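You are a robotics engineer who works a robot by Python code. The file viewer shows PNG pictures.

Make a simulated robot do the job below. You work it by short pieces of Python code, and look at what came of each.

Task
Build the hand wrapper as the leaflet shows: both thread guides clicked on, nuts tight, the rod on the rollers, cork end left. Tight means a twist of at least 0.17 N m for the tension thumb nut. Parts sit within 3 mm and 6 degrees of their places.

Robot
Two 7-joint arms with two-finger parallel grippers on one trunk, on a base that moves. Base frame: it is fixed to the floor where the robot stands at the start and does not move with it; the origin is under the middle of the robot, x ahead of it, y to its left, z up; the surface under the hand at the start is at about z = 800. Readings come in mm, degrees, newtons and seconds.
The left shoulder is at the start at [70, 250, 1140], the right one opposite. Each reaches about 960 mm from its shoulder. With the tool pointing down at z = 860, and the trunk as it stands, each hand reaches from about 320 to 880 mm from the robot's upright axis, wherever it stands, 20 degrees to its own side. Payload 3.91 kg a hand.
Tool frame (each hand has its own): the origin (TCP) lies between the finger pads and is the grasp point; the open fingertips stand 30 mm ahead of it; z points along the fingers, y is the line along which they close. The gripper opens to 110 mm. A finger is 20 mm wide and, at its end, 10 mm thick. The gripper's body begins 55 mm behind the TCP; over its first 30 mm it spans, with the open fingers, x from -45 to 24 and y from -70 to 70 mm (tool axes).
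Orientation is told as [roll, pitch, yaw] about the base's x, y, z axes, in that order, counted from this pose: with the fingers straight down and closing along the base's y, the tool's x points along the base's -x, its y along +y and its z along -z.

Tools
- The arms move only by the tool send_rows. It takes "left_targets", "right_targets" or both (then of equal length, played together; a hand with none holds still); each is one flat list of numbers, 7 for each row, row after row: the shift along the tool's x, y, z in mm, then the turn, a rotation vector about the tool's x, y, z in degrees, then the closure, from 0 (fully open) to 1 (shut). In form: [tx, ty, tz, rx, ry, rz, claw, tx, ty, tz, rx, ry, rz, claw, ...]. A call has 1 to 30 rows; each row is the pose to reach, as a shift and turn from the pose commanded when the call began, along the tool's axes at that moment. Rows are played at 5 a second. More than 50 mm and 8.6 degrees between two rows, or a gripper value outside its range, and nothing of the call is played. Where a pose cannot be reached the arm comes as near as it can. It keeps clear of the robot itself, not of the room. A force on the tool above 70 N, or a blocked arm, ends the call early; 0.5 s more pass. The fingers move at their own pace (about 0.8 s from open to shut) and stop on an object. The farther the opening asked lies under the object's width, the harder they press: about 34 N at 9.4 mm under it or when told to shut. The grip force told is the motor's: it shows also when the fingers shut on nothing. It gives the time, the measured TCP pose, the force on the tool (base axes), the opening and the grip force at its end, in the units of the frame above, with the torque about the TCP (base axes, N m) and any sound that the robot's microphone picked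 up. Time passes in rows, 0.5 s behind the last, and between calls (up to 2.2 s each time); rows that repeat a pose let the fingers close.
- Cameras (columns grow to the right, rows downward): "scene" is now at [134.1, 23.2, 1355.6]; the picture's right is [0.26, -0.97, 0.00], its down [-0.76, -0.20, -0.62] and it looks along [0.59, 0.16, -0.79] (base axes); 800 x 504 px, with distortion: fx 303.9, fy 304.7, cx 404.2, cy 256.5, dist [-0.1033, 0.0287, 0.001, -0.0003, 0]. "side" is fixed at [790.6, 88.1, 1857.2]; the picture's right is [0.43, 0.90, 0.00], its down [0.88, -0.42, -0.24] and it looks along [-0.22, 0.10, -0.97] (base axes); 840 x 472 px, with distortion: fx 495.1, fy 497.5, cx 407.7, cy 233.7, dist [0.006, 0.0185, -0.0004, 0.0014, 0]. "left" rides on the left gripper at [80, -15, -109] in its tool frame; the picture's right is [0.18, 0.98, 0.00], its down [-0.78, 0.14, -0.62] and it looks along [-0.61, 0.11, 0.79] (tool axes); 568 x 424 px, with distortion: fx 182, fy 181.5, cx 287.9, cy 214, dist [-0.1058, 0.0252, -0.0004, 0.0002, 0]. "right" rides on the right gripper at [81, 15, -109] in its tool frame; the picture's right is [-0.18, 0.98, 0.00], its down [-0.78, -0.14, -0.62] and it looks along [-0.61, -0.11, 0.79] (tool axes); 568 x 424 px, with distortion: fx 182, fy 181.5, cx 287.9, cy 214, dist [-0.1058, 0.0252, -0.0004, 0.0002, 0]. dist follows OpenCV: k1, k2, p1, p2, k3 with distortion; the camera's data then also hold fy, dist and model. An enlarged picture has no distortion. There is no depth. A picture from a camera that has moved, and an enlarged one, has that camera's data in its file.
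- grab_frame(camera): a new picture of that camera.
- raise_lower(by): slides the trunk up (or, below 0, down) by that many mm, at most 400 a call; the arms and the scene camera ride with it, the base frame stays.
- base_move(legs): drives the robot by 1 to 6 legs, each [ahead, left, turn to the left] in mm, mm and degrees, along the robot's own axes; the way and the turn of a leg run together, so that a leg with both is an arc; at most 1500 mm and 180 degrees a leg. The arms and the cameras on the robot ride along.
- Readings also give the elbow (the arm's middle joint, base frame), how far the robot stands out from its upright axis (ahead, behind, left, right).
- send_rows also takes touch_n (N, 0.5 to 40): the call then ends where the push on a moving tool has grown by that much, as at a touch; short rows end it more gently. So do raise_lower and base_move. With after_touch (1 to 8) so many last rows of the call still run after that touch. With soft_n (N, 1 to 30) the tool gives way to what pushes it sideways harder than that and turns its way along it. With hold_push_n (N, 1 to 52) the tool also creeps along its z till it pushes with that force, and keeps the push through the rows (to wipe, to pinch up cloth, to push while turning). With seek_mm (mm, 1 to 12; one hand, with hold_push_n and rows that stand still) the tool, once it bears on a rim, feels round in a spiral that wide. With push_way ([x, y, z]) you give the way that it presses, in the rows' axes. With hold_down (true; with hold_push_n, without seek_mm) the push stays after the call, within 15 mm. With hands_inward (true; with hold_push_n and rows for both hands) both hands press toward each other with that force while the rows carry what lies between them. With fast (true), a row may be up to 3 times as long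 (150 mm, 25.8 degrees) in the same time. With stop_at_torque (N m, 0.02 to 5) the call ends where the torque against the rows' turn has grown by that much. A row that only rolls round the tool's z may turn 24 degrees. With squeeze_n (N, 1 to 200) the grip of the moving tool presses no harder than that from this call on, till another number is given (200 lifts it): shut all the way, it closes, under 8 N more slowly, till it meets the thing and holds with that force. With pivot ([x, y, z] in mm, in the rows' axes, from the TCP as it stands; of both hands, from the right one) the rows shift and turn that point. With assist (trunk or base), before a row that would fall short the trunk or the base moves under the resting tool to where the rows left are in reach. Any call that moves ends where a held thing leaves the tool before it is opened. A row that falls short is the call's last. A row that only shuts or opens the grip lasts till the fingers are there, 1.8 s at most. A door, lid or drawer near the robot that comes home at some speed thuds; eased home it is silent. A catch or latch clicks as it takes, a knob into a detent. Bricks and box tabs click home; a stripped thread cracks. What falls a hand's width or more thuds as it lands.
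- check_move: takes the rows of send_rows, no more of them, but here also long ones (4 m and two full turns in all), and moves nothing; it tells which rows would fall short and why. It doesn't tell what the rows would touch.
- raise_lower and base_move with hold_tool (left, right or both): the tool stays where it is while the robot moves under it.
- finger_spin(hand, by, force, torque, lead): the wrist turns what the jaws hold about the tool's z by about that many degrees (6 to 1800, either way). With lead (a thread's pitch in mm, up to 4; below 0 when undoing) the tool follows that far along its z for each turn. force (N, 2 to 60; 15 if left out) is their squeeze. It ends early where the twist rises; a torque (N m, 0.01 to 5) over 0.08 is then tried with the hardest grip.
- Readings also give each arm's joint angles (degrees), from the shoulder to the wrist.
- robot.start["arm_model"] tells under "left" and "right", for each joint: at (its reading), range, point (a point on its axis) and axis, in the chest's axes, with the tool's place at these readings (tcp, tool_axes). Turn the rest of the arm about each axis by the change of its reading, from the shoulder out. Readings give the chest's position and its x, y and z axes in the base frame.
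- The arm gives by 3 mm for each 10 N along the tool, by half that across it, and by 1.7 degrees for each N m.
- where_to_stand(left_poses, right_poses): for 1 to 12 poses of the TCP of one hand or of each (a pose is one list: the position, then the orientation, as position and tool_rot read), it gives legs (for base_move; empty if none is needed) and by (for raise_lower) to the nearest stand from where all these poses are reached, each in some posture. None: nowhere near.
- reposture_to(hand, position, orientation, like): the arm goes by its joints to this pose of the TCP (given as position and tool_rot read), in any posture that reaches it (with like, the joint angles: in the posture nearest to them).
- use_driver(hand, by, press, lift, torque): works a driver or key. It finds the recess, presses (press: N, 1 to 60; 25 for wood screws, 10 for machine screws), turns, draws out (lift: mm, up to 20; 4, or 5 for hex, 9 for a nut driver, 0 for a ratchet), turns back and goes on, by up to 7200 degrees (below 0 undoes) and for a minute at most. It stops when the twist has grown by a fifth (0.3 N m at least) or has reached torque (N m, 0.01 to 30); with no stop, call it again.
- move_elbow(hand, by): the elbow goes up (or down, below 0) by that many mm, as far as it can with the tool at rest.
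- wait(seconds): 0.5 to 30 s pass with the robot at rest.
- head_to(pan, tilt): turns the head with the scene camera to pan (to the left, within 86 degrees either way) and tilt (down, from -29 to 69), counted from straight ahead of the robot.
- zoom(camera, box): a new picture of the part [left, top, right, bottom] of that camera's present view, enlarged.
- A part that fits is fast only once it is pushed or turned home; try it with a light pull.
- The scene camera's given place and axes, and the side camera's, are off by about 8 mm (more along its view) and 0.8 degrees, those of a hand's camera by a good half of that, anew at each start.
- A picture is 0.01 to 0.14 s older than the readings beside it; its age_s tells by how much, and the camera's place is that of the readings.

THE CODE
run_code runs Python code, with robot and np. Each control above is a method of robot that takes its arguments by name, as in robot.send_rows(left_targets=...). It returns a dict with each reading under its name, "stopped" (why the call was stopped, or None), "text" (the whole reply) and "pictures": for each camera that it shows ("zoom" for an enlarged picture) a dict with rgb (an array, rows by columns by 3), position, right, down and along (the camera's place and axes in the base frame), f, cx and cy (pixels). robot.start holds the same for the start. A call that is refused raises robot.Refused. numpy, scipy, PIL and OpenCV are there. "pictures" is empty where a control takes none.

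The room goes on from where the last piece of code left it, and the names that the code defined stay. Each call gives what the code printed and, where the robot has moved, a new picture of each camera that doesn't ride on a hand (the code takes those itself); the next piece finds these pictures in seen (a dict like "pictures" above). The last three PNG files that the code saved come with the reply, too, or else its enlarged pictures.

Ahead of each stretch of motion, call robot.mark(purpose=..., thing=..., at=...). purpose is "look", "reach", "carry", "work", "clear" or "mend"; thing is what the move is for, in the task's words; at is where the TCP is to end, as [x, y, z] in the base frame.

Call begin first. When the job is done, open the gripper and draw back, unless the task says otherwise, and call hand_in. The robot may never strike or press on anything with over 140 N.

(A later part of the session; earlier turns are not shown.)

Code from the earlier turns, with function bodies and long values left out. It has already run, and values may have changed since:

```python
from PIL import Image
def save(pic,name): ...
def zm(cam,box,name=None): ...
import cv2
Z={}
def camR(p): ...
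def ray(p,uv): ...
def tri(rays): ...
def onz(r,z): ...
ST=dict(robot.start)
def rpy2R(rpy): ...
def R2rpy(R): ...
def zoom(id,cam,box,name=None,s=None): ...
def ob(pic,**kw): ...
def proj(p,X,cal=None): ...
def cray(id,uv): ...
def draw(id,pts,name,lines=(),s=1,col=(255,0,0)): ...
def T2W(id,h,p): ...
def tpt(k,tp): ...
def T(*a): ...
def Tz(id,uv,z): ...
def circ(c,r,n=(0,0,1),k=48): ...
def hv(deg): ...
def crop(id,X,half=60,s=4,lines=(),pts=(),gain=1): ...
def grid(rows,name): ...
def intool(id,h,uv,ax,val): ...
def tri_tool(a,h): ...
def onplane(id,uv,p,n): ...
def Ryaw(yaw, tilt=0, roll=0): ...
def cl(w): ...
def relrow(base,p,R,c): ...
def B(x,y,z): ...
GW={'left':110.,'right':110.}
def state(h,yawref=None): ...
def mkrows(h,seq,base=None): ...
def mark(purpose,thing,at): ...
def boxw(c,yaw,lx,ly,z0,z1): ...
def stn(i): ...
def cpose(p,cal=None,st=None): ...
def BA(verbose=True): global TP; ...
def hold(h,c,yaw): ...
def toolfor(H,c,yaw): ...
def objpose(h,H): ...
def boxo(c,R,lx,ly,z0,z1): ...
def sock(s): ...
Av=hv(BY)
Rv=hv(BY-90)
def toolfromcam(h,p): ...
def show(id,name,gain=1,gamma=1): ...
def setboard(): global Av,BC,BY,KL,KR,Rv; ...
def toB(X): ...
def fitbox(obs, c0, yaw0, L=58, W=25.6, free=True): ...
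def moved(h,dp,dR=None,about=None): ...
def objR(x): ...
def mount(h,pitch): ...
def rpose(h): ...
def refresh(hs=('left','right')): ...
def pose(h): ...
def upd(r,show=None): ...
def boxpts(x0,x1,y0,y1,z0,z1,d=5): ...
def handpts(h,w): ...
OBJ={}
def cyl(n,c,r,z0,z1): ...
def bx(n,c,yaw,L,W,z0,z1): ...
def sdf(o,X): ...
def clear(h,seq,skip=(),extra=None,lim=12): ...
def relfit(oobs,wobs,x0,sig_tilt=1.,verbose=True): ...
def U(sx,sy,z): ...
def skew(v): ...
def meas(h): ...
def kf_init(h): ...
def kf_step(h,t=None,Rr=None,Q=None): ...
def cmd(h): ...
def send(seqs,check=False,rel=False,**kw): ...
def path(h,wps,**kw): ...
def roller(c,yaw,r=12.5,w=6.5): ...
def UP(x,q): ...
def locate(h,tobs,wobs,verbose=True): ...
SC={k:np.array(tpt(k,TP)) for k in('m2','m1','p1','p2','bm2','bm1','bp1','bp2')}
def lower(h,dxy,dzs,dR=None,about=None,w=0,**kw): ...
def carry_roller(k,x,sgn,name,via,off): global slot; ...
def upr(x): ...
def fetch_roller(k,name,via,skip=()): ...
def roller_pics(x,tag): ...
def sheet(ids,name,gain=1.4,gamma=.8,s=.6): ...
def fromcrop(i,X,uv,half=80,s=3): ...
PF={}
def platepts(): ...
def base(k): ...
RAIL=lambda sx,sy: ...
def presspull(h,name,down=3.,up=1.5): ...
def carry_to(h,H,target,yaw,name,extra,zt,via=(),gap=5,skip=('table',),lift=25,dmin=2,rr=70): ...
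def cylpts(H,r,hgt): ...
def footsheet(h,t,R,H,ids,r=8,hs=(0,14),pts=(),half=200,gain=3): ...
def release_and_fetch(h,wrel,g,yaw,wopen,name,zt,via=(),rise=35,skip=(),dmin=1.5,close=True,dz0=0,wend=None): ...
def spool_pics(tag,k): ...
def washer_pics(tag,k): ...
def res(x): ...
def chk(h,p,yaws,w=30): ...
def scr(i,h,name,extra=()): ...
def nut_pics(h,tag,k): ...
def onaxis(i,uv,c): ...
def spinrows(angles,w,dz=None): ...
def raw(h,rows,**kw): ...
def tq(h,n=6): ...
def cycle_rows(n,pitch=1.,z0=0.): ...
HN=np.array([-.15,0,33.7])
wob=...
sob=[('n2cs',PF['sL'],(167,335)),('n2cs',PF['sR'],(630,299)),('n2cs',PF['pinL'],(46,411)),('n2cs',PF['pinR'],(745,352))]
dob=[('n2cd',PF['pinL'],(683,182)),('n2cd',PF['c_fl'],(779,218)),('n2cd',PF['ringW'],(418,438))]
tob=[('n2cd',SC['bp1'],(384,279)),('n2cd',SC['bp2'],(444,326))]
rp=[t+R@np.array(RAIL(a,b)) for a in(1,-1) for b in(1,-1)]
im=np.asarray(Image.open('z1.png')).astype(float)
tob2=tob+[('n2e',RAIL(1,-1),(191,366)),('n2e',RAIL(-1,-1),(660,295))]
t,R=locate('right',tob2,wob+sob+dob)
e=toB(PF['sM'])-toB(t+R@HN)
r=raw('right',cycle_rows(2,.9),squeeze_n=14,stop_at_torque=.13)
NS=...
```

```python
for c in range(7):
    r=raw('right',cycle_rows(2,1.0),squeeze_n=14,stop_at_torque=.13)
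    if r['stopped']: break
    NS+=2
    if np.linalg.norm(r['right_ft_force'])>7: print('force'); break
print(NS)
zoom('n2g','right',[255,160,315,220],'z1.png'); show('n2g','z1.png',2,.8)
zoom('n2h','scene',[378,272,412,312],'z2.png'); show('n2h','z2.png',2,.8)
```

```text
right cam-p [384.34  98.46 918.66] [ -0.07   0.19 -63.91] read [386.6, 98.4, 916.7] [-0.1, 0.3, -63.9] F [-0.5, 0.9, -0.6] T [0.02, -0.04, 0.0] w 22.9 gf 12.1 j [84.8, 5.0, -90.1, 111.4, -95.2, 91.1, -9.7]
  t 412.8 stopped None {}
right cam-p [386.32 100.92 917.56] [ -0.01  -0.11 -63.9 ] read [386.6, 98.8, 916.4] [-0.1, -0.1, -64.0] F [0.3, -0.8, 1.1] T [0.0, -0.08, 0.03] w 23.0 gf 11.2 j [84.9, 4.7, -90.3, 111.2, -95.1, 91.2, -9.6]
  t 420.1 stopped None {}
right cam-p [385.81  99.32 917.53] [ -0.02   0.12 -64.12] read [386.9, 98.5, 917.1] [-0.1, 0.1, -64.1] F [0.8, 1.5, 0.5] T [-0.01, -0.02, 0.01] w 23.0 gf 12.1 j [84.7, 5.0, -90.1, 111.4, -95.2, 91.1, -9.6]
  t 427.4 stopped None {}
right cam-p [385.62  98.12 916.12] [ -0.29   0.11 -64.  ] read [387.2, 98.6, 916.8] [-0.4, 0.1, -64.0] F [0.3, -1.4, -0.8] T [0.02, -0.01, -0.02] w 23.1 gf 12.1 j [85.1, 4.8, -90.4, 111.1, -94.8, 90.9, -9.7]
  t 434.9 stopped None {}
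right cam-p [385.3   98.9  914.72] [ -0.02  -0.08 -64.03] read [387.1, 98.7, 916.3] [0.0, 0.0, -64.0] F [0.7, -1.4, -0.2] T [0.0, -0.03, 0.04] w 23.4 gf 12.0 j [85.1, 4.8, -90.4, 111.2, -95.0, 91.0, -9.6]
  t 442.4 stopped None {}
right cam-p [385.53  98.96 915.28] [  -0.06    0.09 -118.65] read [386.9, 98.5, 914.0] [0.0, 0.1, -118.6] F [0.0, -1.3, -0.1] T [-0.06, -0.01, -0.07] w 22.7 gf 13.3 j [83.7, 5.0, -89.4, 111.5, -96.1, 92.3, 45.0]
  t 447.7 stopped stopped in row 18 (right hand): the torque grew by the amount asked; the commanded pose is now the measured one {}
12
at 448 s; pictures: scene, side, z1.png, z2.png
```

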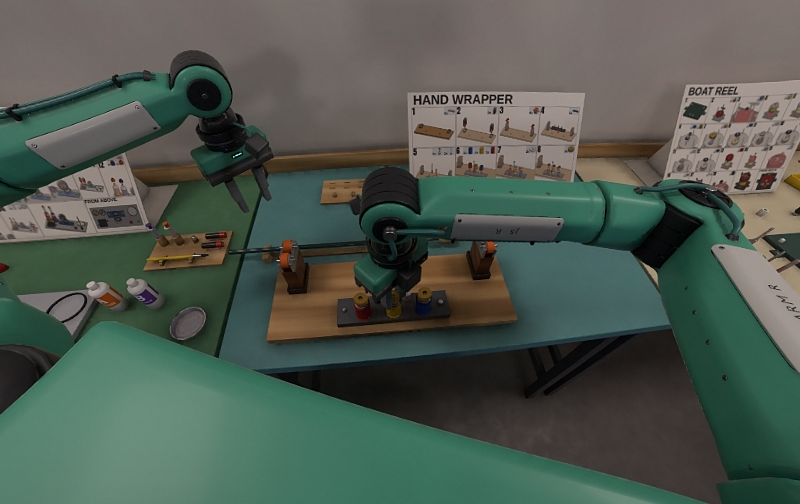

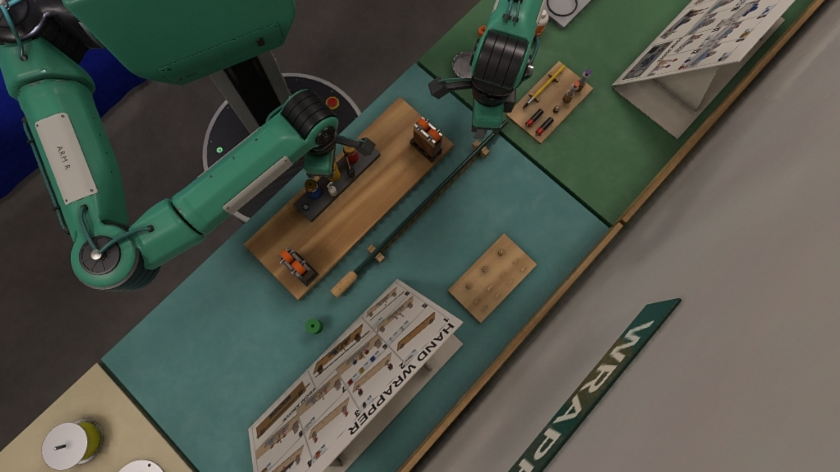

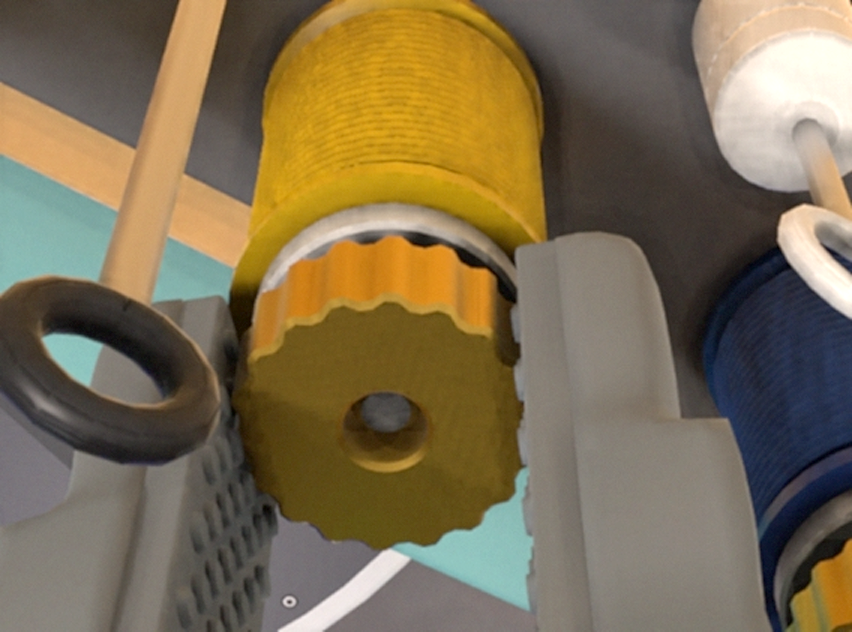

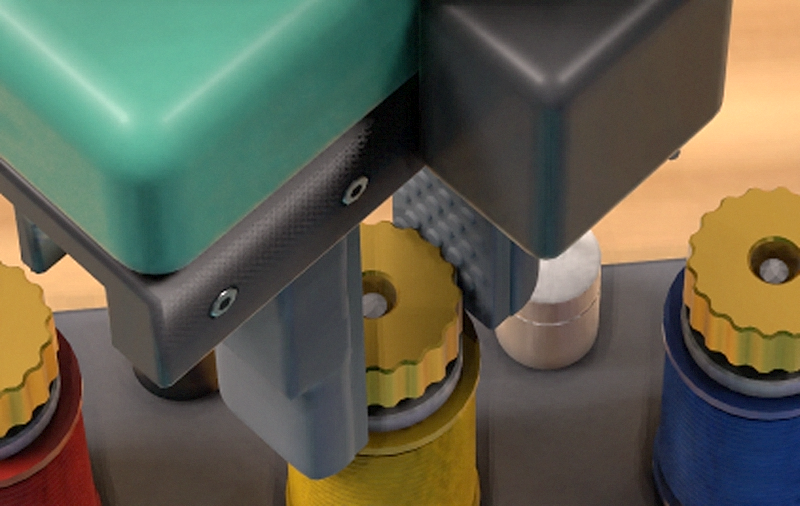

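```python
r=raw('right',spinrows([0,1.5,3,4.5,6,7.5],0),squeeze_n=200,stop_at_torque=.36)
zoom('n2g2','right',[255,160,315,220],'z1.png'); show('n2g2','z1.png',2,.8)
```

```text
right cam-p [385.19  99.52 914.31] [  -0.08    0.01 -125.64] read [386.1, 98.8, 914.8] [0.0, 0.1, -125.8] F [-1.4, 0.8, -0.3] T [-0.05, -0.05, 0.19] w 22.5 gf 32.5 j [83.4, 4.9, -89.2, 111.5, -96.2, 92.5, 52.2]
  t 450.4 stopped None {}
at 450 s; pictures: scene, side, z1.png
```

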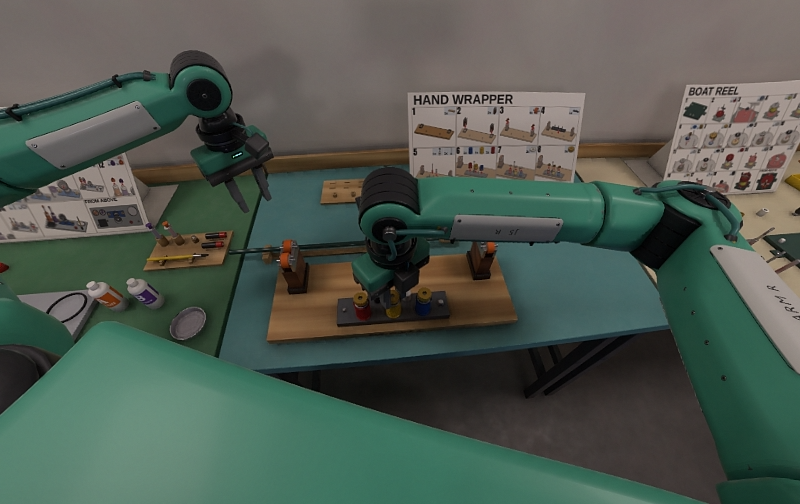

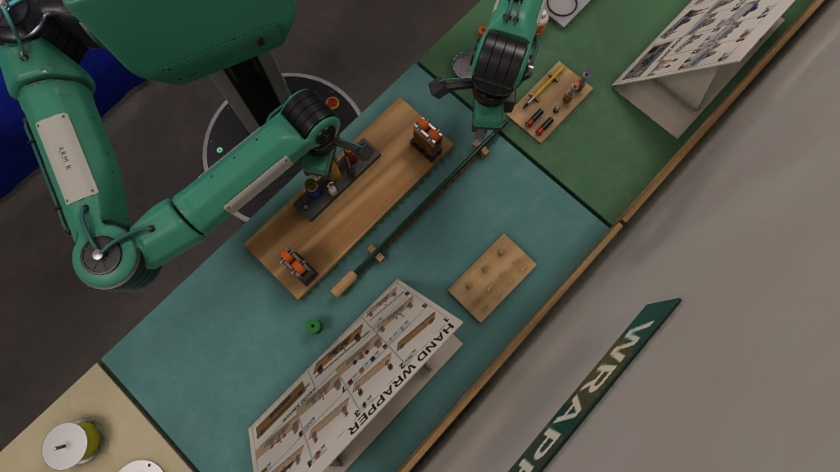

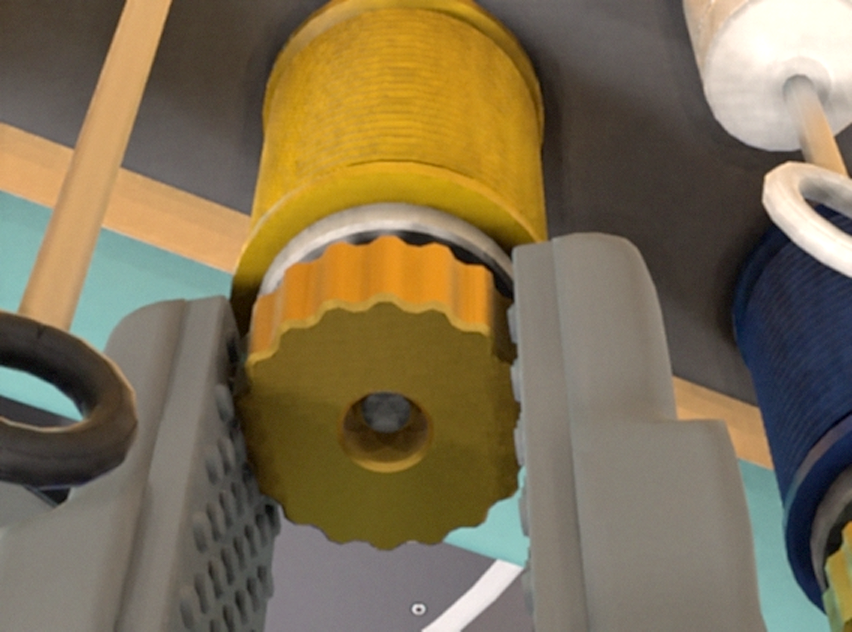

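```python
r=raw('right',spinrows([2,4,6,8,10,12],0),stop_at_torque=.16)
zoom('n2g3','right',[255,160,315,220],'z1.png'); show('n2g3','z1.png',2,.8)
```

```text
right cam-p [385.71  97.57 915.01] [  -0.18   -0.12 -133.98] read [386.0, 97.2, 913.8] [-0.1, -0.1, -134.0] F [-1.4, 2.2, -0.5] T [0.02, 0.02, -0.03] w 22.6 gf 32.9 j [83.1, 5.0, -88.9, 111.5, -96.3, 92.8, 60.2]
  t 452.4 stopped stopped in row 5 (right hand): the torque grew by the amount asked; the commanded pose is now the measured one {}
at 452 s; pictures: scene, side, z1.png
```

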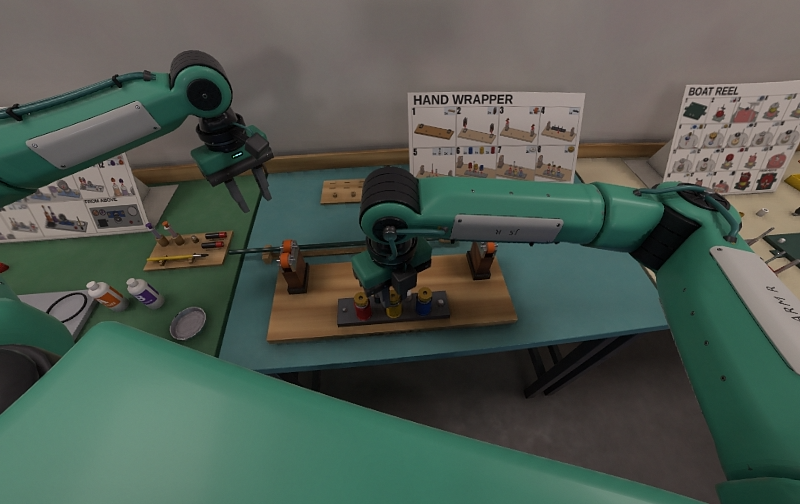

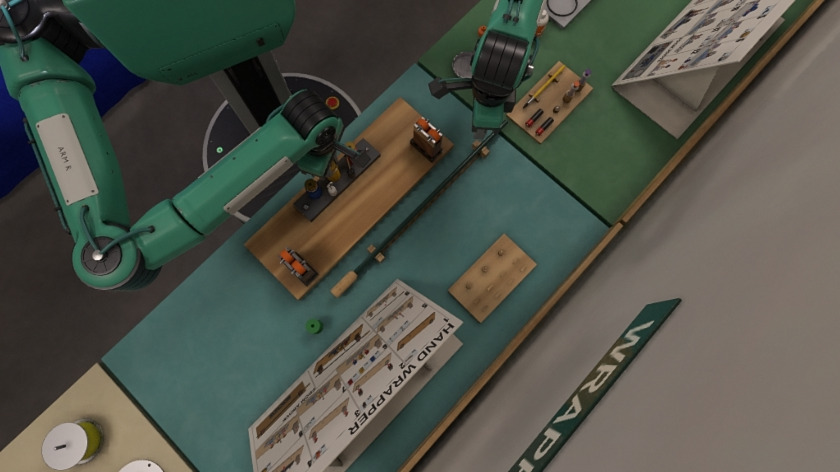

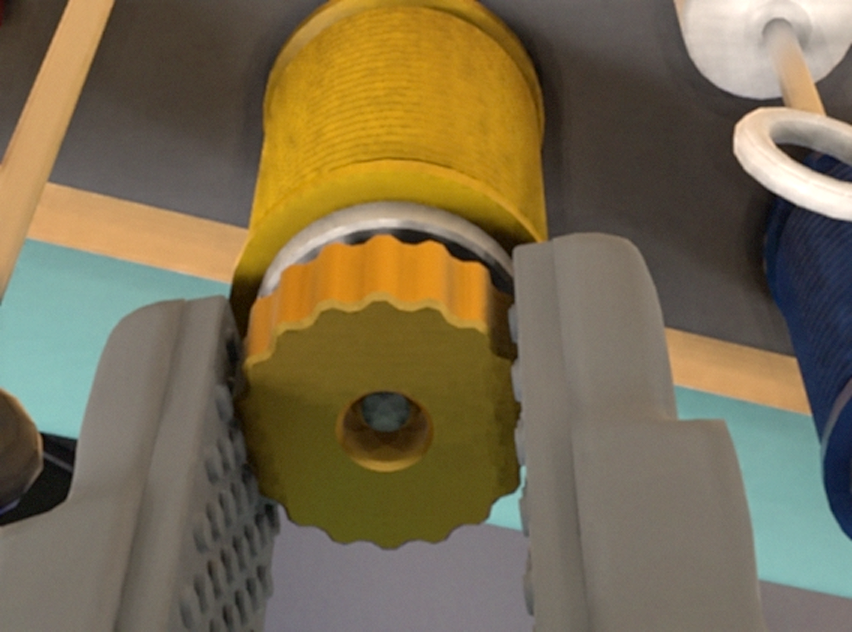

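```python
kf_init('right'); GW['right']=0
OBJ['yelN']=['c',PF['sM'][:2].copy(),12,884,897.6]
ce,_=T('rcS',(576,226),'rcD',(255,399)); cj,_2=T('rcS',(198,250),'rcD',(547,110)); te,_3=T('rtS',(229,272),'rtD',(476,131))
print(toB(ce),_,toB(cj),_2,toB(te),_3,np.linalg.norm(ce-te))
ax=(te-ce)/np.linalg.norm(te-ce)
def ringpts(c,r,k=24): 
    t=np.linspace(0,2*np.pi,k+1)[:,None]; return c+r*(np.cos(t)*Av+np.sin(t)*np.array([0,0,1.]))
draw('rcS',[ce],'z1.png',[ringpts(ce,9.5),ringpts(ce+2*ax,11),ringpts(cj,5)]); draw('rtS',[te],'z2.png',[ringpts(te,5)]); draw('rtD',[te],'z3.png',[ringpts(te,5)])
for k in('rRf','rRn','rLf','rLn','U1','U2'): print(k,toB(np.r_[OBJ[k][1],913]))
```

```text
[180.16 130.86 828.1 ] [0.6, 0.6] [117.97 131.32 828.06] [0.4, 0.4] [-360.46  132.12  828.61] [0.1, 0.1] 540.6200474186561
rRf [189.39  61.09 913.  ]
rRn [189.55  30.09 913.  ]
rLf [-189.83   60.85  913.  ]
rLn [-189.78   29.85  913.  ]
U1 [-189.92   45.    913.  ]
U2 [189.92  45.   913.  ]
at 452 s; pictures: z1.png, z2.png, z3.png
```

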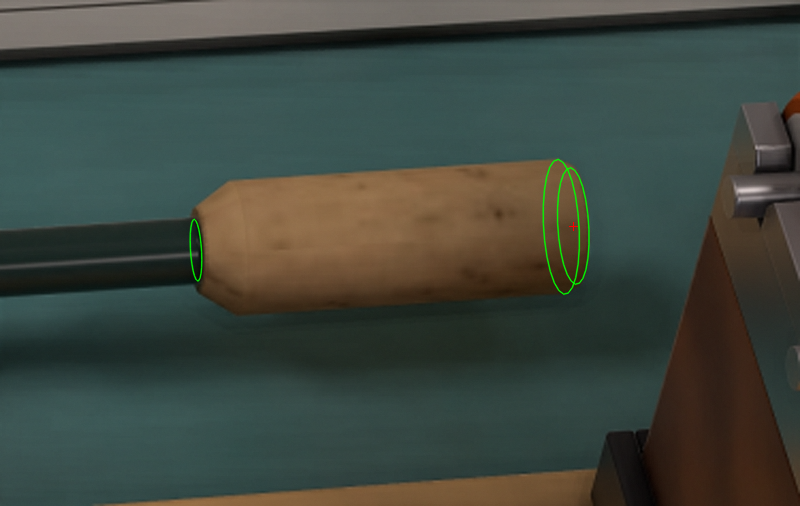

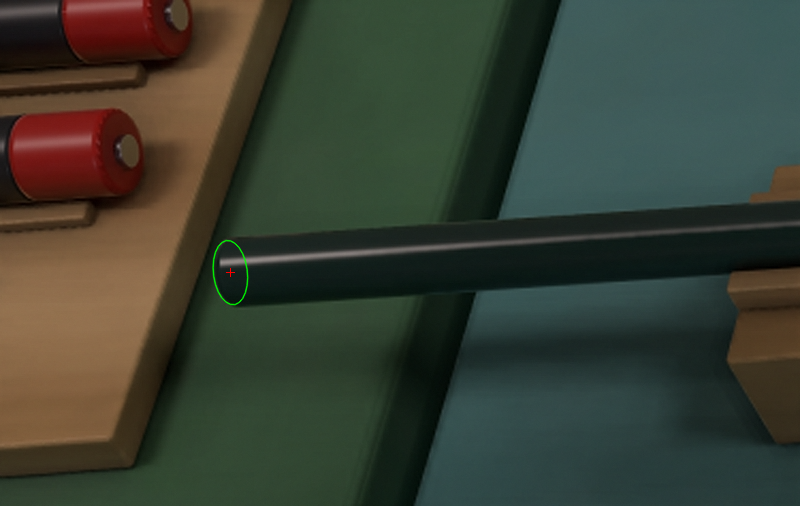

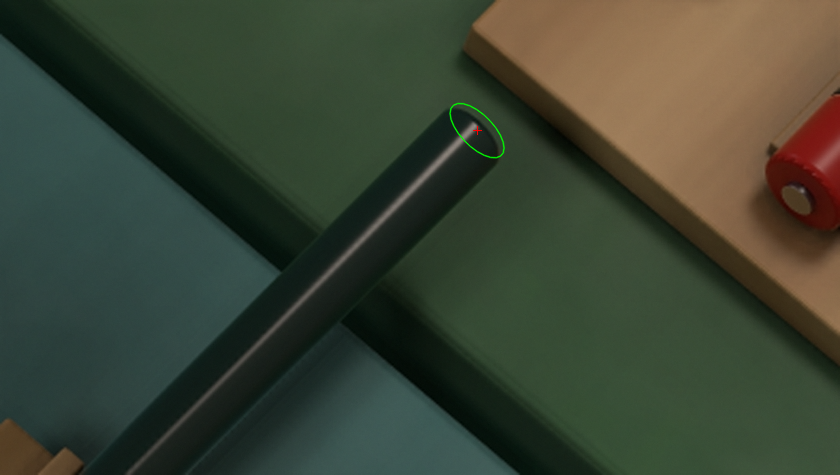

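```python
zoom('trunk','side',[100,0,340,150],'z1.png'); show('trunk','z1.png',1.6,.8)
zoom('strip','scene',[290,232,360,268],'z2.png'); show('strip','z2.png',1.6,.8)
draw('trunk',[],'z1.png',[circ([0,0,990],r,k=72) for r in(100,150,200,250)])
draw('strip',[B(-130,131.6,828.2)],'z2.png',[[B(-180,131.6+s,z),B(-80,131.6+s,z)] for s,z in((-10,800.6),(-10,808),(-10,816))])
zoom('strip2','side',[420,165,470,210],'z3.png'); show('strip2','z3.png',1.8,.8)
```

```text
at 452 s; pictures: z1.png, z2.png, z3.png
```

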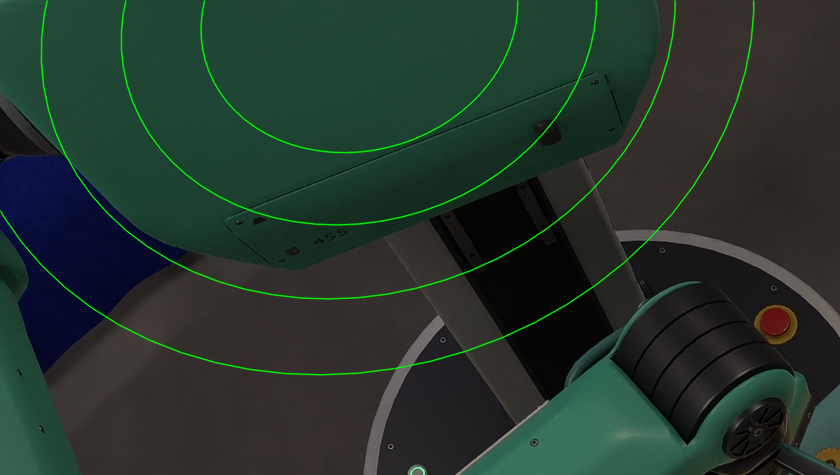

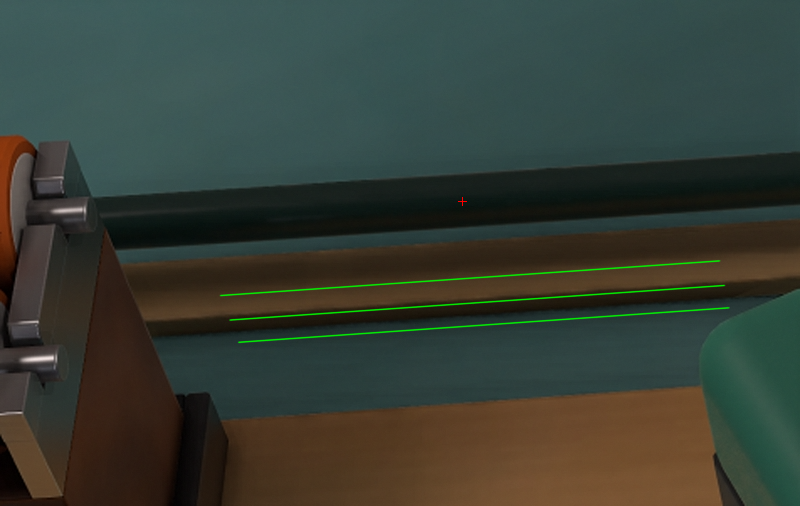

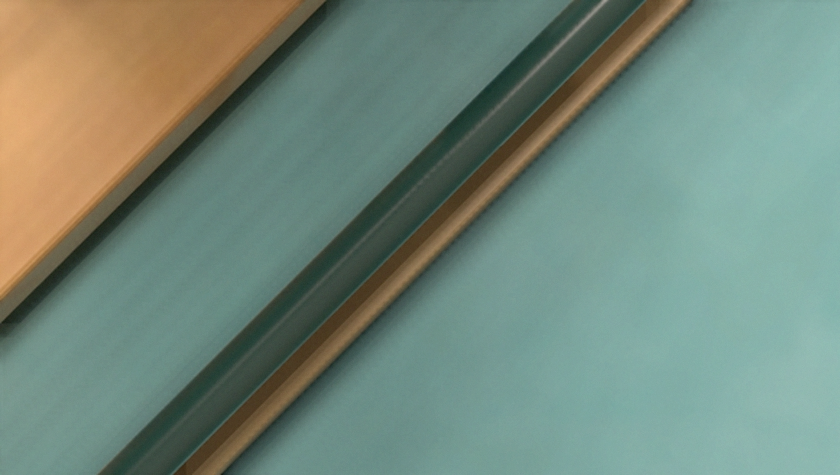

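```python
OBJ['trunk']=['c',np.array([0.,0.]),200,0,1400]
h='right'; p0,R=cmd(h); GW[h]=31
sR=[(p0,R,31)]+path(h,[dict(p=p0+[0,0,70],R=R,w=31,v=24),dict(p=[p0[0],p0[1],1010],r=25),dict(p=B(440,-70,1000),R=R,w=60)],start=(p0,R))
dr=clear('right',sR,skip=('yellowP','yelN','st1'),lim=25)
GX=-130.; gL=B(GX,131.6,828.2+19.5)
pl,Rl=cmd('left')
sL=path('left',[dict(p=[gL[0],gL[1],975],R=Ryaw(110.7),w=36,r=40),dict(p=gL+[0,0,25],v=34),dict(p=gL,v=16,w=30)])
dl=clear('left',sL,skip=('rod',),lim=25)
sL=[(pl,Rl,GW['left'])]*max(0,len(sR)-len(sL)+2)+sL
r=send({'left':sL,'right':sR},check=True)
if min(dl,dr)>3 and 'every row' in r['text']:
    mark('reach','rod',gL); send({'left':sL,'right':sR})
    zoom('ra','left',[185,110,385,260]); draw('ra',[B(GX,131.6,828.2)],'z1.png',[[B(GX-80,131.6+s,828.2),B(GX+120,131.6+s,828.2)] for s in(-5.3,5.3)])
    zoom('ras','scene',[285,185,375,265]); scr('ras','left','z2.png',[B(GX,131.6,828.2)])
    zoom('lfa','scene',[510,180,575,222],'z3.png'); show('lfa','z3.png',1.3,.9)
```

```text
18 rows; near: {'st2': (23.0, 1), 'gbr': (19.5, 0), 'gwf': (22.7, 0), 'gwr': (7.9, 1), 'blueP': (11.1, 0), 'redP': (17.1, 0), 'blueN': (13.6, 0), 'redN': (19.2, 0)}
14 rows; near: {'table': (17.1, 13), 'board': (21.5, 11), 'U1': (19.8, 13), 'rLf': (24.8, 12)}
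20 rows: every row is in reach
left cam-p [514.42 286.21 848.64] [  0.18  -0.28 110.52] read [512.4, 286.1, 847.4] [0.1, -0.3, 110.6] F [0.1, 0.2, -0.2] T [0.0, 0.0, 0.0] w 29.8 gf 0.2 j [76.4, 58.4, -89.2, 114.2, 78.9, -83.3, 167.0]
right cam-p [ 526.9  -316.05  999.59] [  -0.36   -0.14 -133.78] read [527.1, -315.6, 999.1] [-0.4, 0.0, -133.8] F [-0.4, -0.3, -0.3] T [0.0, 0.05, 0.01] w 59.4 gf 0.0 j [83.8, 60.6, -74.4, 112.4, -88.7, 100.4, 5.4]
  t 457.6 stopped None {}
  kf left innov [ 0.43 -0.79  0.38] [ 0.22  0.23 -0.14] cmd [513.05 286.64 847.79] [  0.04  -0.07 110.65]
  kf right innov [ 1.14  1.76 -0.57] [0.23 0.1  0.13] cmd [ 527.04 -316.41  999.37] [  -0.19   -0.08 -133.8 ]
ras {'m2': [438, 125], 'm1': [435, 166], 'p1': [427, 274], 'p2': [424, 321], 'bm2': [302, 133], 'bm1': [296, 174], 'bp1': [282, 282], 'bp2': [275, 330]}
at 458 s; pictures: scene, side, z1.png, z2.png, z3.png
```

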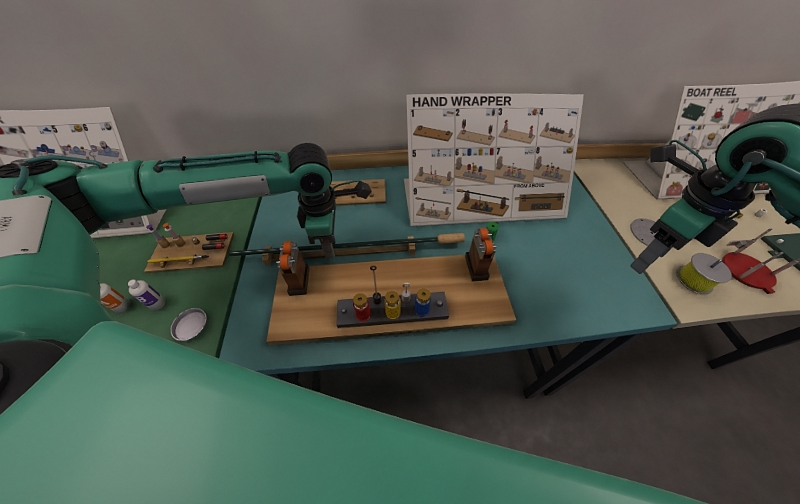

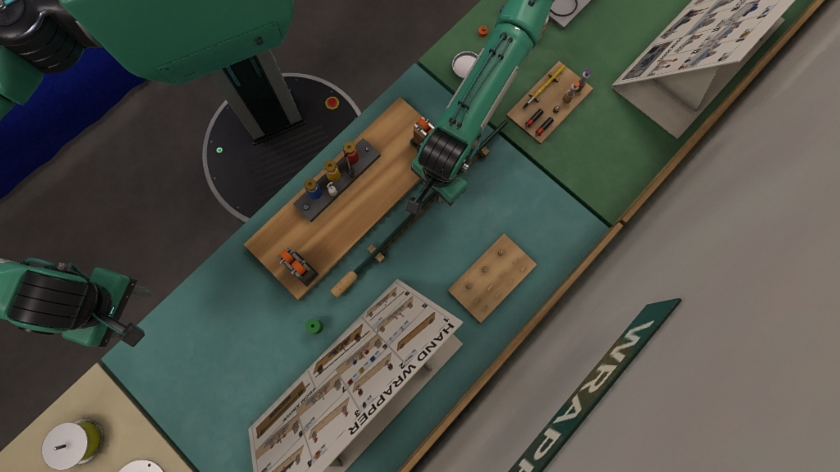

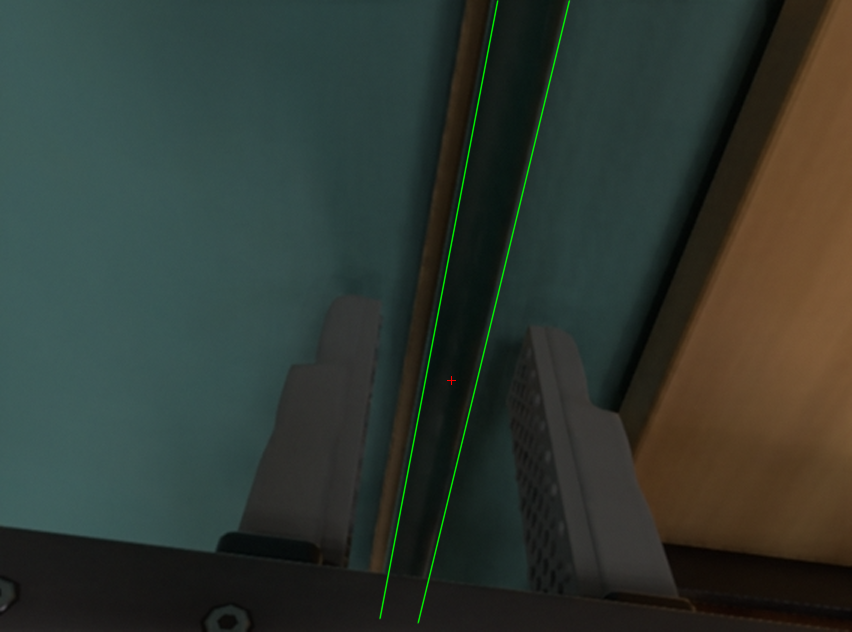

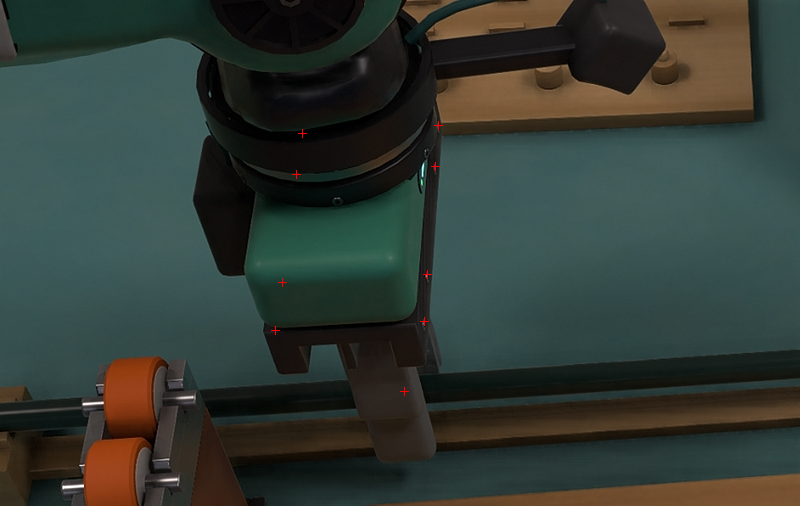

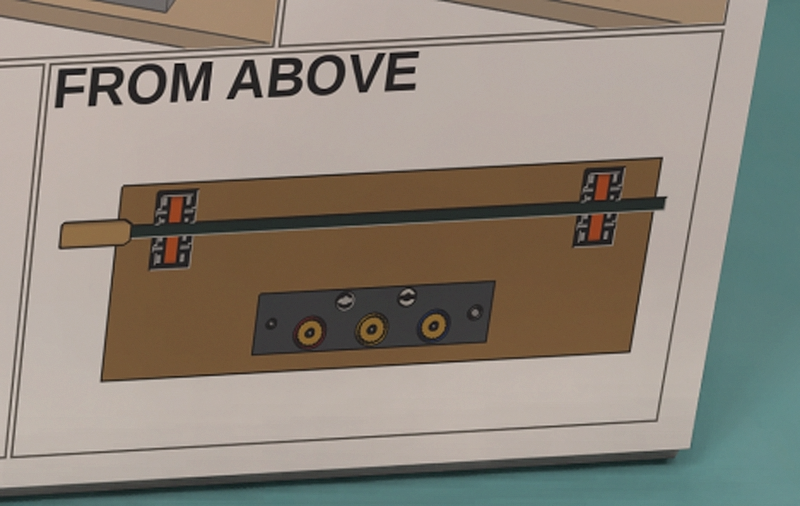

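```python
Hm=cv2.getPerspectiveTransform(np.float32([[122.5,186],[662.5,157],[631,351],[101,381]]),np.float32([[-240,85],[240,85],[240,-85],[-240,-85]]))
print(cv2.perspectiveTransform(np.float32([[[60.5,236],[665.5,203],[131,232],[173,230],[599,207],[372,329]]]),Hm))
print([intool('ra','left',uv,2,20) for uv in((424,380),(478,380),(497,5),(568,5))])
p,R=cmd('left'); mark('reach','rod',p); send({'left':[(p,R,0)]},squeeze_n=200)
zoom('rb','left',[185,110,385,260],'z1.png'); show('rb','z1.png',2,.8)
zoom('rbd','side',[395,150,480,220]); scr('rbd','left','z2.png',[B(GX,131.6,828.2)])
zoom('rbs','scene',[295,205,355,260]); t,R=pose('left'); rp=[t+R@np.array(RAIL(a,b)) for a in(1,-1) for b in(1,-1)]; draw('rbs',rp,'z3.png'); print([proj(Z['rbs'],x) for x in rp])
```

```text
[[[-290.29   44.7 ]
  [ 249.51   44.77]
  [-227.9    44.84]
  [-190.64   44.59]
  [ 189.75   44.44]
  [  -0.09  -52.21]]]
[array([-1.85, -4.46, 20.  ]), array([ 0.13,  6.56, 20.  ]), array([66.15, -4.36, 20.  ]), array([68.  ,  6.15, 20.  ])]
left cam-p [513.31 285.79 848.12] [  0.24   0.1  110.66] read [512.4, 286.1, 847.6] [0.2, 0.3, 110.5] F [0.0, -1.1, 0.2] T [0.01, 0.0, 0.01] w 9.1 gf 34.1 j [76.3, 58.6, -89.0, 114.2, 79.1, -82.9, 166.8]
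  t 458.2 stopped None {'left_mean force': [0.16, 0.13, 0.03], 'right_mean force': [-0.01, 0.03, 0.11]}
  kf left innov [-0.2  -0.52  0.02] [-0.33  0.08 -0.09] cmd [512.98 286.4  847.78] [  0.08   0.   110.62]
rbd {'m2': [486, 351], 'm1': [435, 304], 'p1': [311, 192], 'p2': [260, 146], 'bm2': [593, 243], 'bm1': [542, 197], 'bp1': [418, 86], 'bp2': [368, 41]}
[array([481.15, 346.91]), array([503.31,   1.05]), array([262.68, 362.01]), array([307.42,  13.08])]
at 458 s; pictures: scene, side, z1.png, z2.png, z3.png
```

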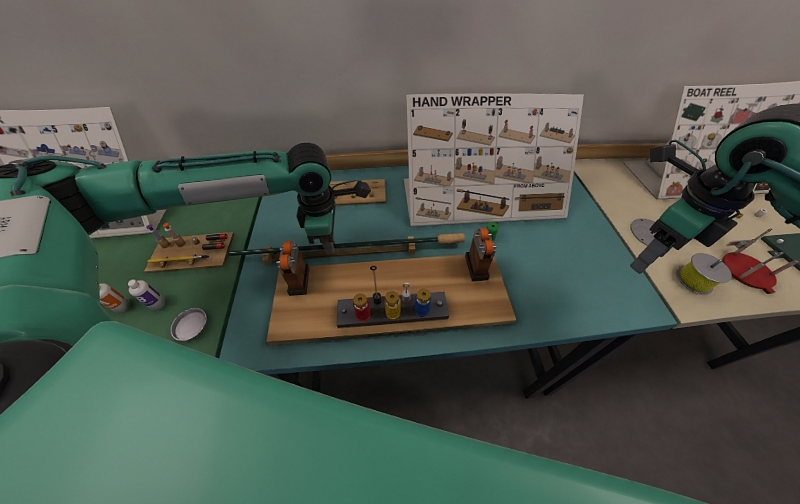

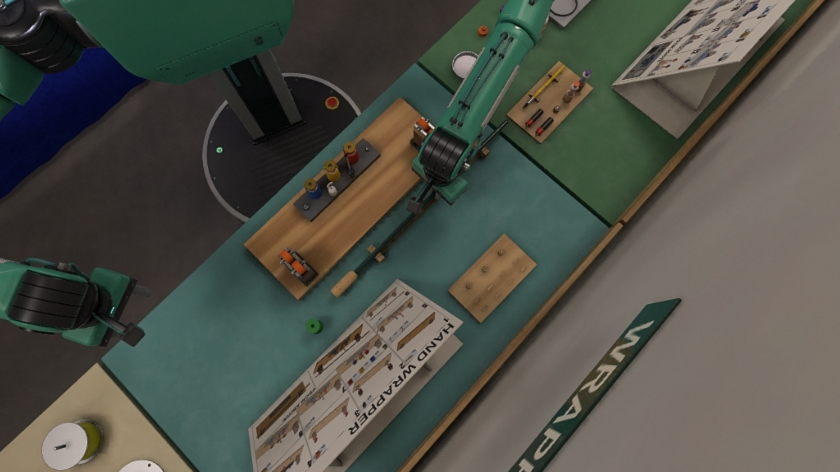

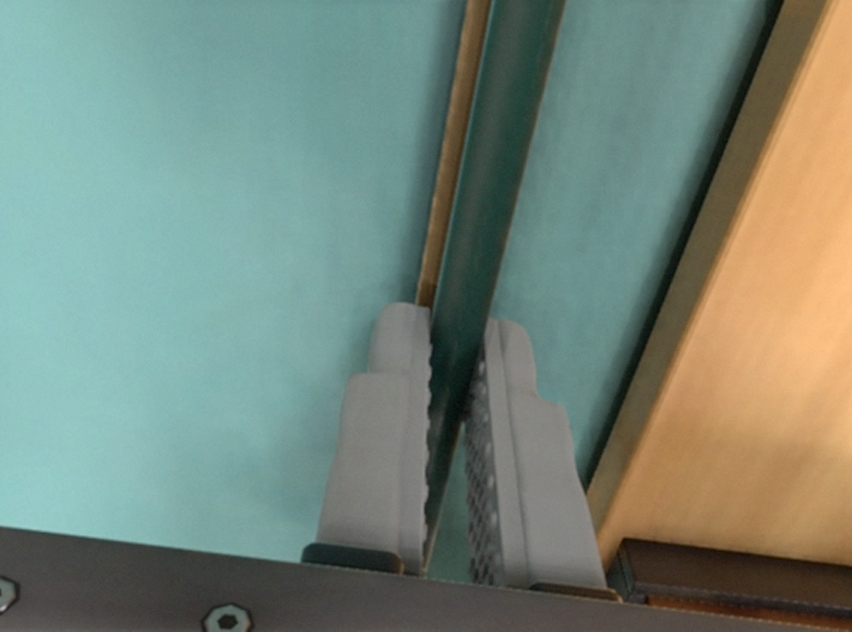

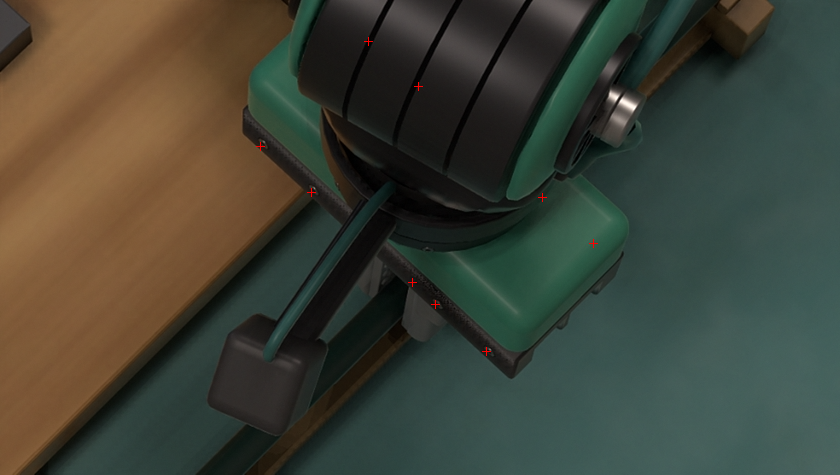

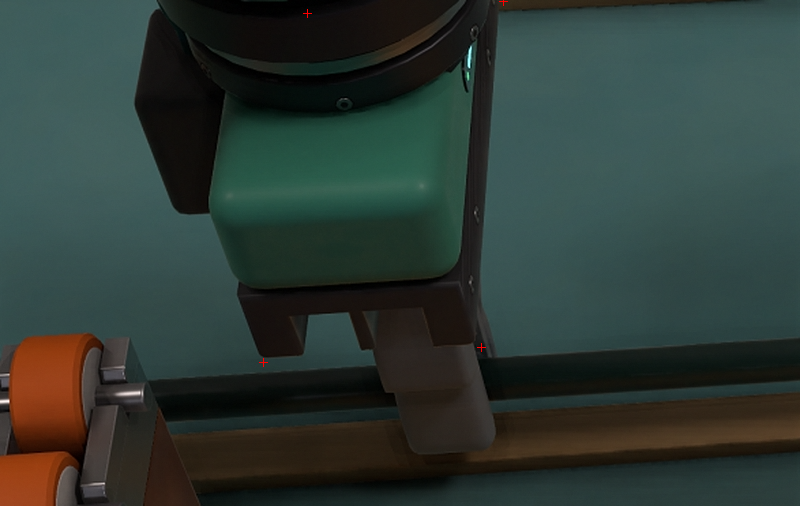

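```python
t,R=locate('left',[('rbd',SC['m2'],(489,352)),('rbd',SC['m1'],(438,304)),('rbd',SC['p1'],(314,190)),('rbd',SC['p2'],(263,144)),('rbs',RAIL(-1,1),(259,357)),('rbs',RAIL(1,1),(476,343))],[])
HC=(ce-t)@R; HT=(te-t)@R; print(HC,HT)
def rodpts():
    o=[]
    for x in np.arange(-230,311,10.):
        r=11 if x>245 else 5.5
        o+=[[x,r*np.cos(a),20.5+r*np.sin(a)] for a in np.linspace(0,2*np.pi,9)[:-1]]
    return np.array(o)
del OBJ['rod']
p0,R0_=cmd('left')
s=path('left',[dict(p=p0+[0,0,25],R=R0_,v=16),dict(p=[p0[0],p0[1],992],R=R0_,v=36)])
s=[(a,b,0) for a,b,c in s]
d=clear('left',s,extra=rodpts(),skip=('table',),lim=30); r=send({'left':s},check=True)
if d>5 and 'every row' in r['text']:
    mark('carry','rod',B(20,45,945)); send({'left':s})
    t,R=pose('left'); 
    zoom('rl','scene',[190,120,490,300]); draw('rl',[t+R@HC,t+R@HT],'z1.png')
```

```text
true tool [-129.45  132.11  848.76] delta [ 0.32  0.79  0.64 -0.01  0.03 -0.05] sd [0.42 0.42 0.66] res [ 0. -1. -0. -0. -0.  0.  0.  0. -0.  0.  1. -0.]
[309.57   0.61  21.23] [-231.04    0.29   19.72]
8 rows; near: {'U1': (21.3, 0), 'rLf': (25.2, 0)}
8 rows: every row is in reach
left cam-p [513.44 286.53 991.74] [  0.18   0.08 110.71] read [510.9, 288.3, 990.7] [0.2, 0.2, 110.5] F [0.2, -0.5, 0.0] T [0.07, 0.01, -0.01] w 9.1 gf 34.3 j [87.5, 59.4, -80.7, 116.3, 92.2, -96.9, 167.6]
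  t 460.2 stopped None {}
  kf left innov [-0.84  1.09 -0.78] [-0.29  0.04 -0.  ] cmd [512.79 286.73 991.83] [  0.1    0.07 110.63]
at 460 s; pictures: scene, side, z1.png
```

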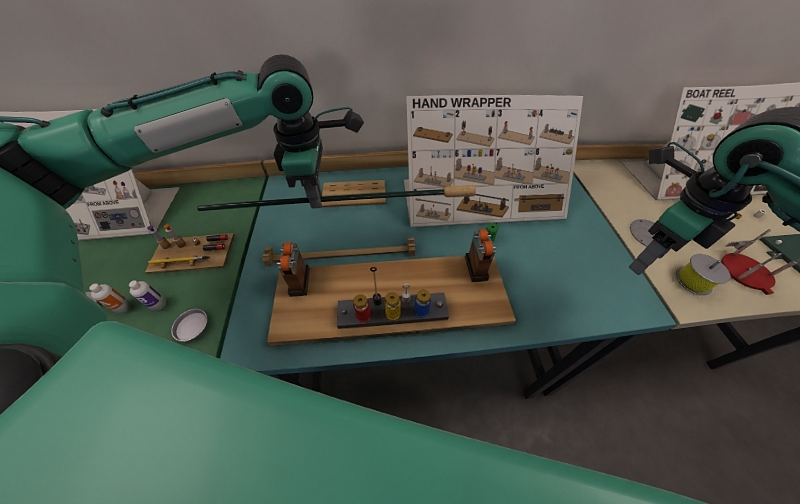

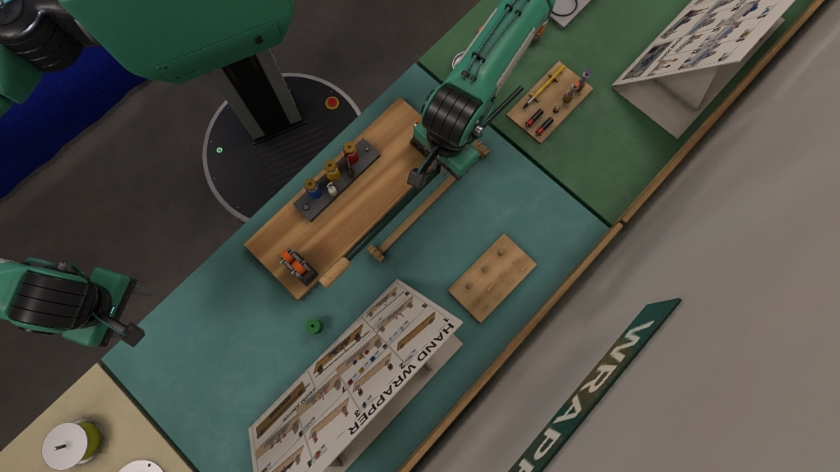

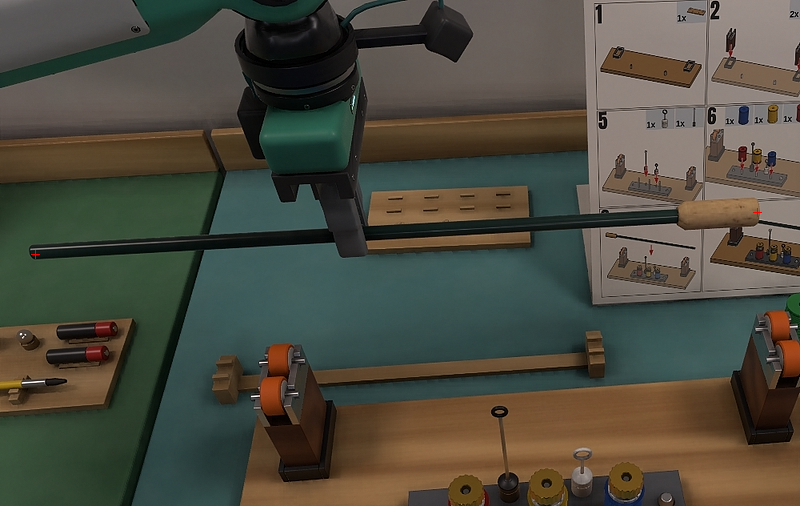

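```python
p0,R0_=cmd('left')
s=path('left',[dict(p=B(-128,130,1016),R=Ryaw(85),r=15),dict(p=B(-112,122,1018),R=Ryaw(15),r=40),dict(p=B(-30,58,1012),R=Ryaw(-42),r=40),dict(p=B(19.5,45.4,990),R=Ryaw(-69.3),r=18),dict(p=B(19.5,45.4,963),v=20)],wmax=8.2)
s=[(a,b,0) for a,b,c in s]
d=clear('left',s,extra=rodpts(),skip=('table',),lim=70); r=send({'left':s},check=True)
print(ST['left_elbow'],ST['right_elbow'])
ends=np.array([[a+b@HC,a+b@HT] for a,b,c in s]); print(np.round(ends[::3].reshape(-1,6)))
```

```text
27 rows; near: {'leaflet': (22.7, 16), 'U1': (19.3, 26), 'U2': (19.3, 26), 'rRf': (10.4, 26), 'rRn': (10.3, 26), 'rLf': (10.3, 26), 'rLn': (10.3, 26), 'gbs': (48.5, 8), 'gbr': (37.2, 8), 'gwr': (69.0, 26), 'trunk': (62.5, 11)}
27 rows: every row is in reach
[289.6, 586.4, 1138.9] [283.5, -587.8, 1125.7]
[[611.  -7. 973. 439. 505. 973.]
 [506. -25. 988. 516. 515. 990.]
 [382.  -4. 995. 608. 487. 997.]
 [278.  63. 996. 682. 423. 998.]
 [213. 165. 996. 727. 332. 997.]
 [190. 258. 994. 728. 205. 996.]
 [217. 342. 992. 689.  78. 993.]
 [295. 396. 983. 622. -35. 984.]
 [376. 406. 953. 567. -99. 955.]]
at 460 s; pictures: scene, side
```

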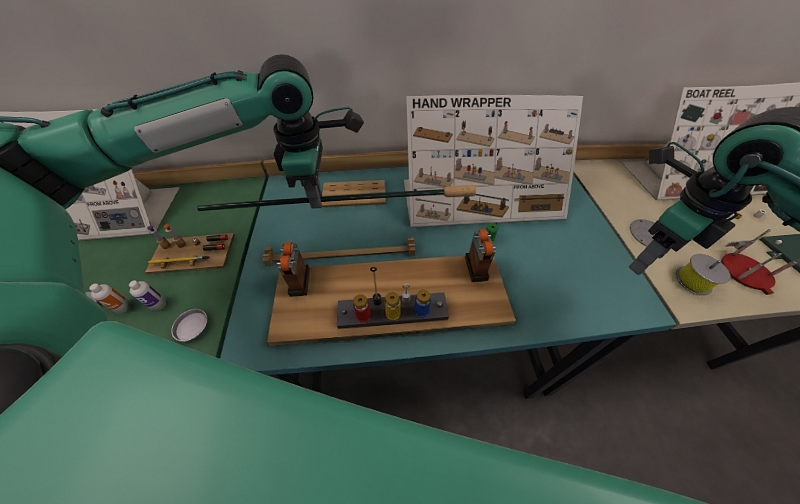

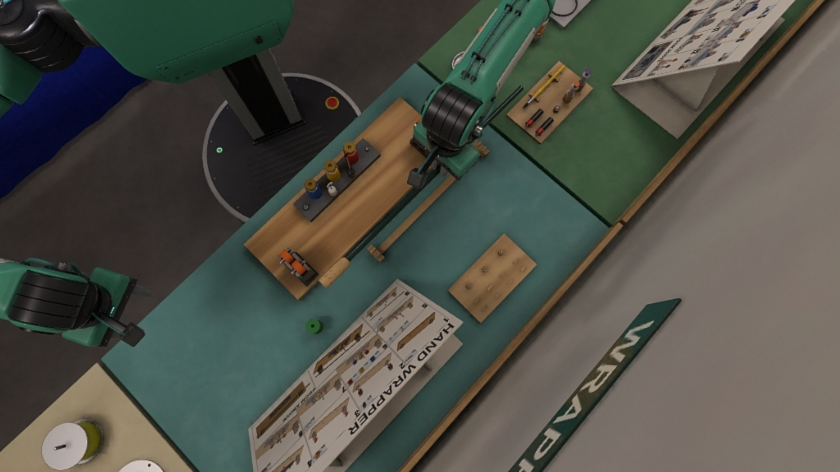

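```python
s=path('left',[dict(p=B(-130,129,1014),R=Ryaw(85),r=15),dict(p=B(-124,116,1015),R=Ryaw(13),r=40),dict(p=B(-40,54,1010),R=Ryaw(-42),r=40),dict(p=B(19.5,45.4,990),R=Ryaw(-69.3),r=18),dict(p=B(19.5,45.4,963),v=20)],wmax=8.2)
s=[(a,b,0) for a,b,c in s]
d=clear('left',s,extra=rodpts(),skip=('table',),lim=70); r=send({'left':s},check=True)
if d>8 and 'every row' in r['text']:
    mark('carry','rod',B(20,45,945)); send({'left':s})
    t,R=pose('left'); print(toB(t+R@HC),toB(t+R@HT))
    zoom('pcS','scene',[225,225,315,285]); zoom('ptS','scene',[460,205,540,260]); zoom('pcD','side',[405,75,485,150]); zoom('ptD','side',[245,235,320,310])
    for i,X,n in(('pcS',HC,'z1.png'),('ptS',HT,'z2.png'),('ptD',HT,'z3.png')): draw(i,[t+R@X],n); print(i,proj(Z[i],t+R@X))
```

```text
27 rows; near: {'leaflet': (29.7, 16), 'U1': (19.3, 26), 'U2': (19.3, 26), 'rRf': (10.4, 26), 'rRn': (10.3, 26), 'rLf': (10.3, 26), 'rLn': (10.3, 26), 'gbs': (45.8, 8), 'gbr': (34.6, 8), 'gwr': (69.0, 26), 'trunk': (59.1, 11)}
27 rows: every row is in reach
left cam-p [487.77 114.4  961.73] [  0.08  -0.22 -68.98] read [484.2, 115.7, 960.9] [-0.1, -0.2, -68.9] F [-0.9, 0.2, -0.2] T [-0.05, 0.01, 0.04] w 9.1 gf 34.5 j [84.8, 37.2, -81.6, 118.0, 88.5, -96.4, 11.4]
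  t 466.0 stopped None {}
  kf left innov [ 0.93 -1.58 -1.62] [-0.12 -0.08  0.29] cmd [485.52 116.28 962.63] [  0.02   0.02 -69.23]
[-287.02   45.95  939.31] [253.58  48.64 942.9 ]
pcS [ 58.74 207.24]
ptS [577.82 203.15]
ptD [309.51 316.46]
at 466 s; pictures: scene, side, z1.png, z2.png, z3.png
```

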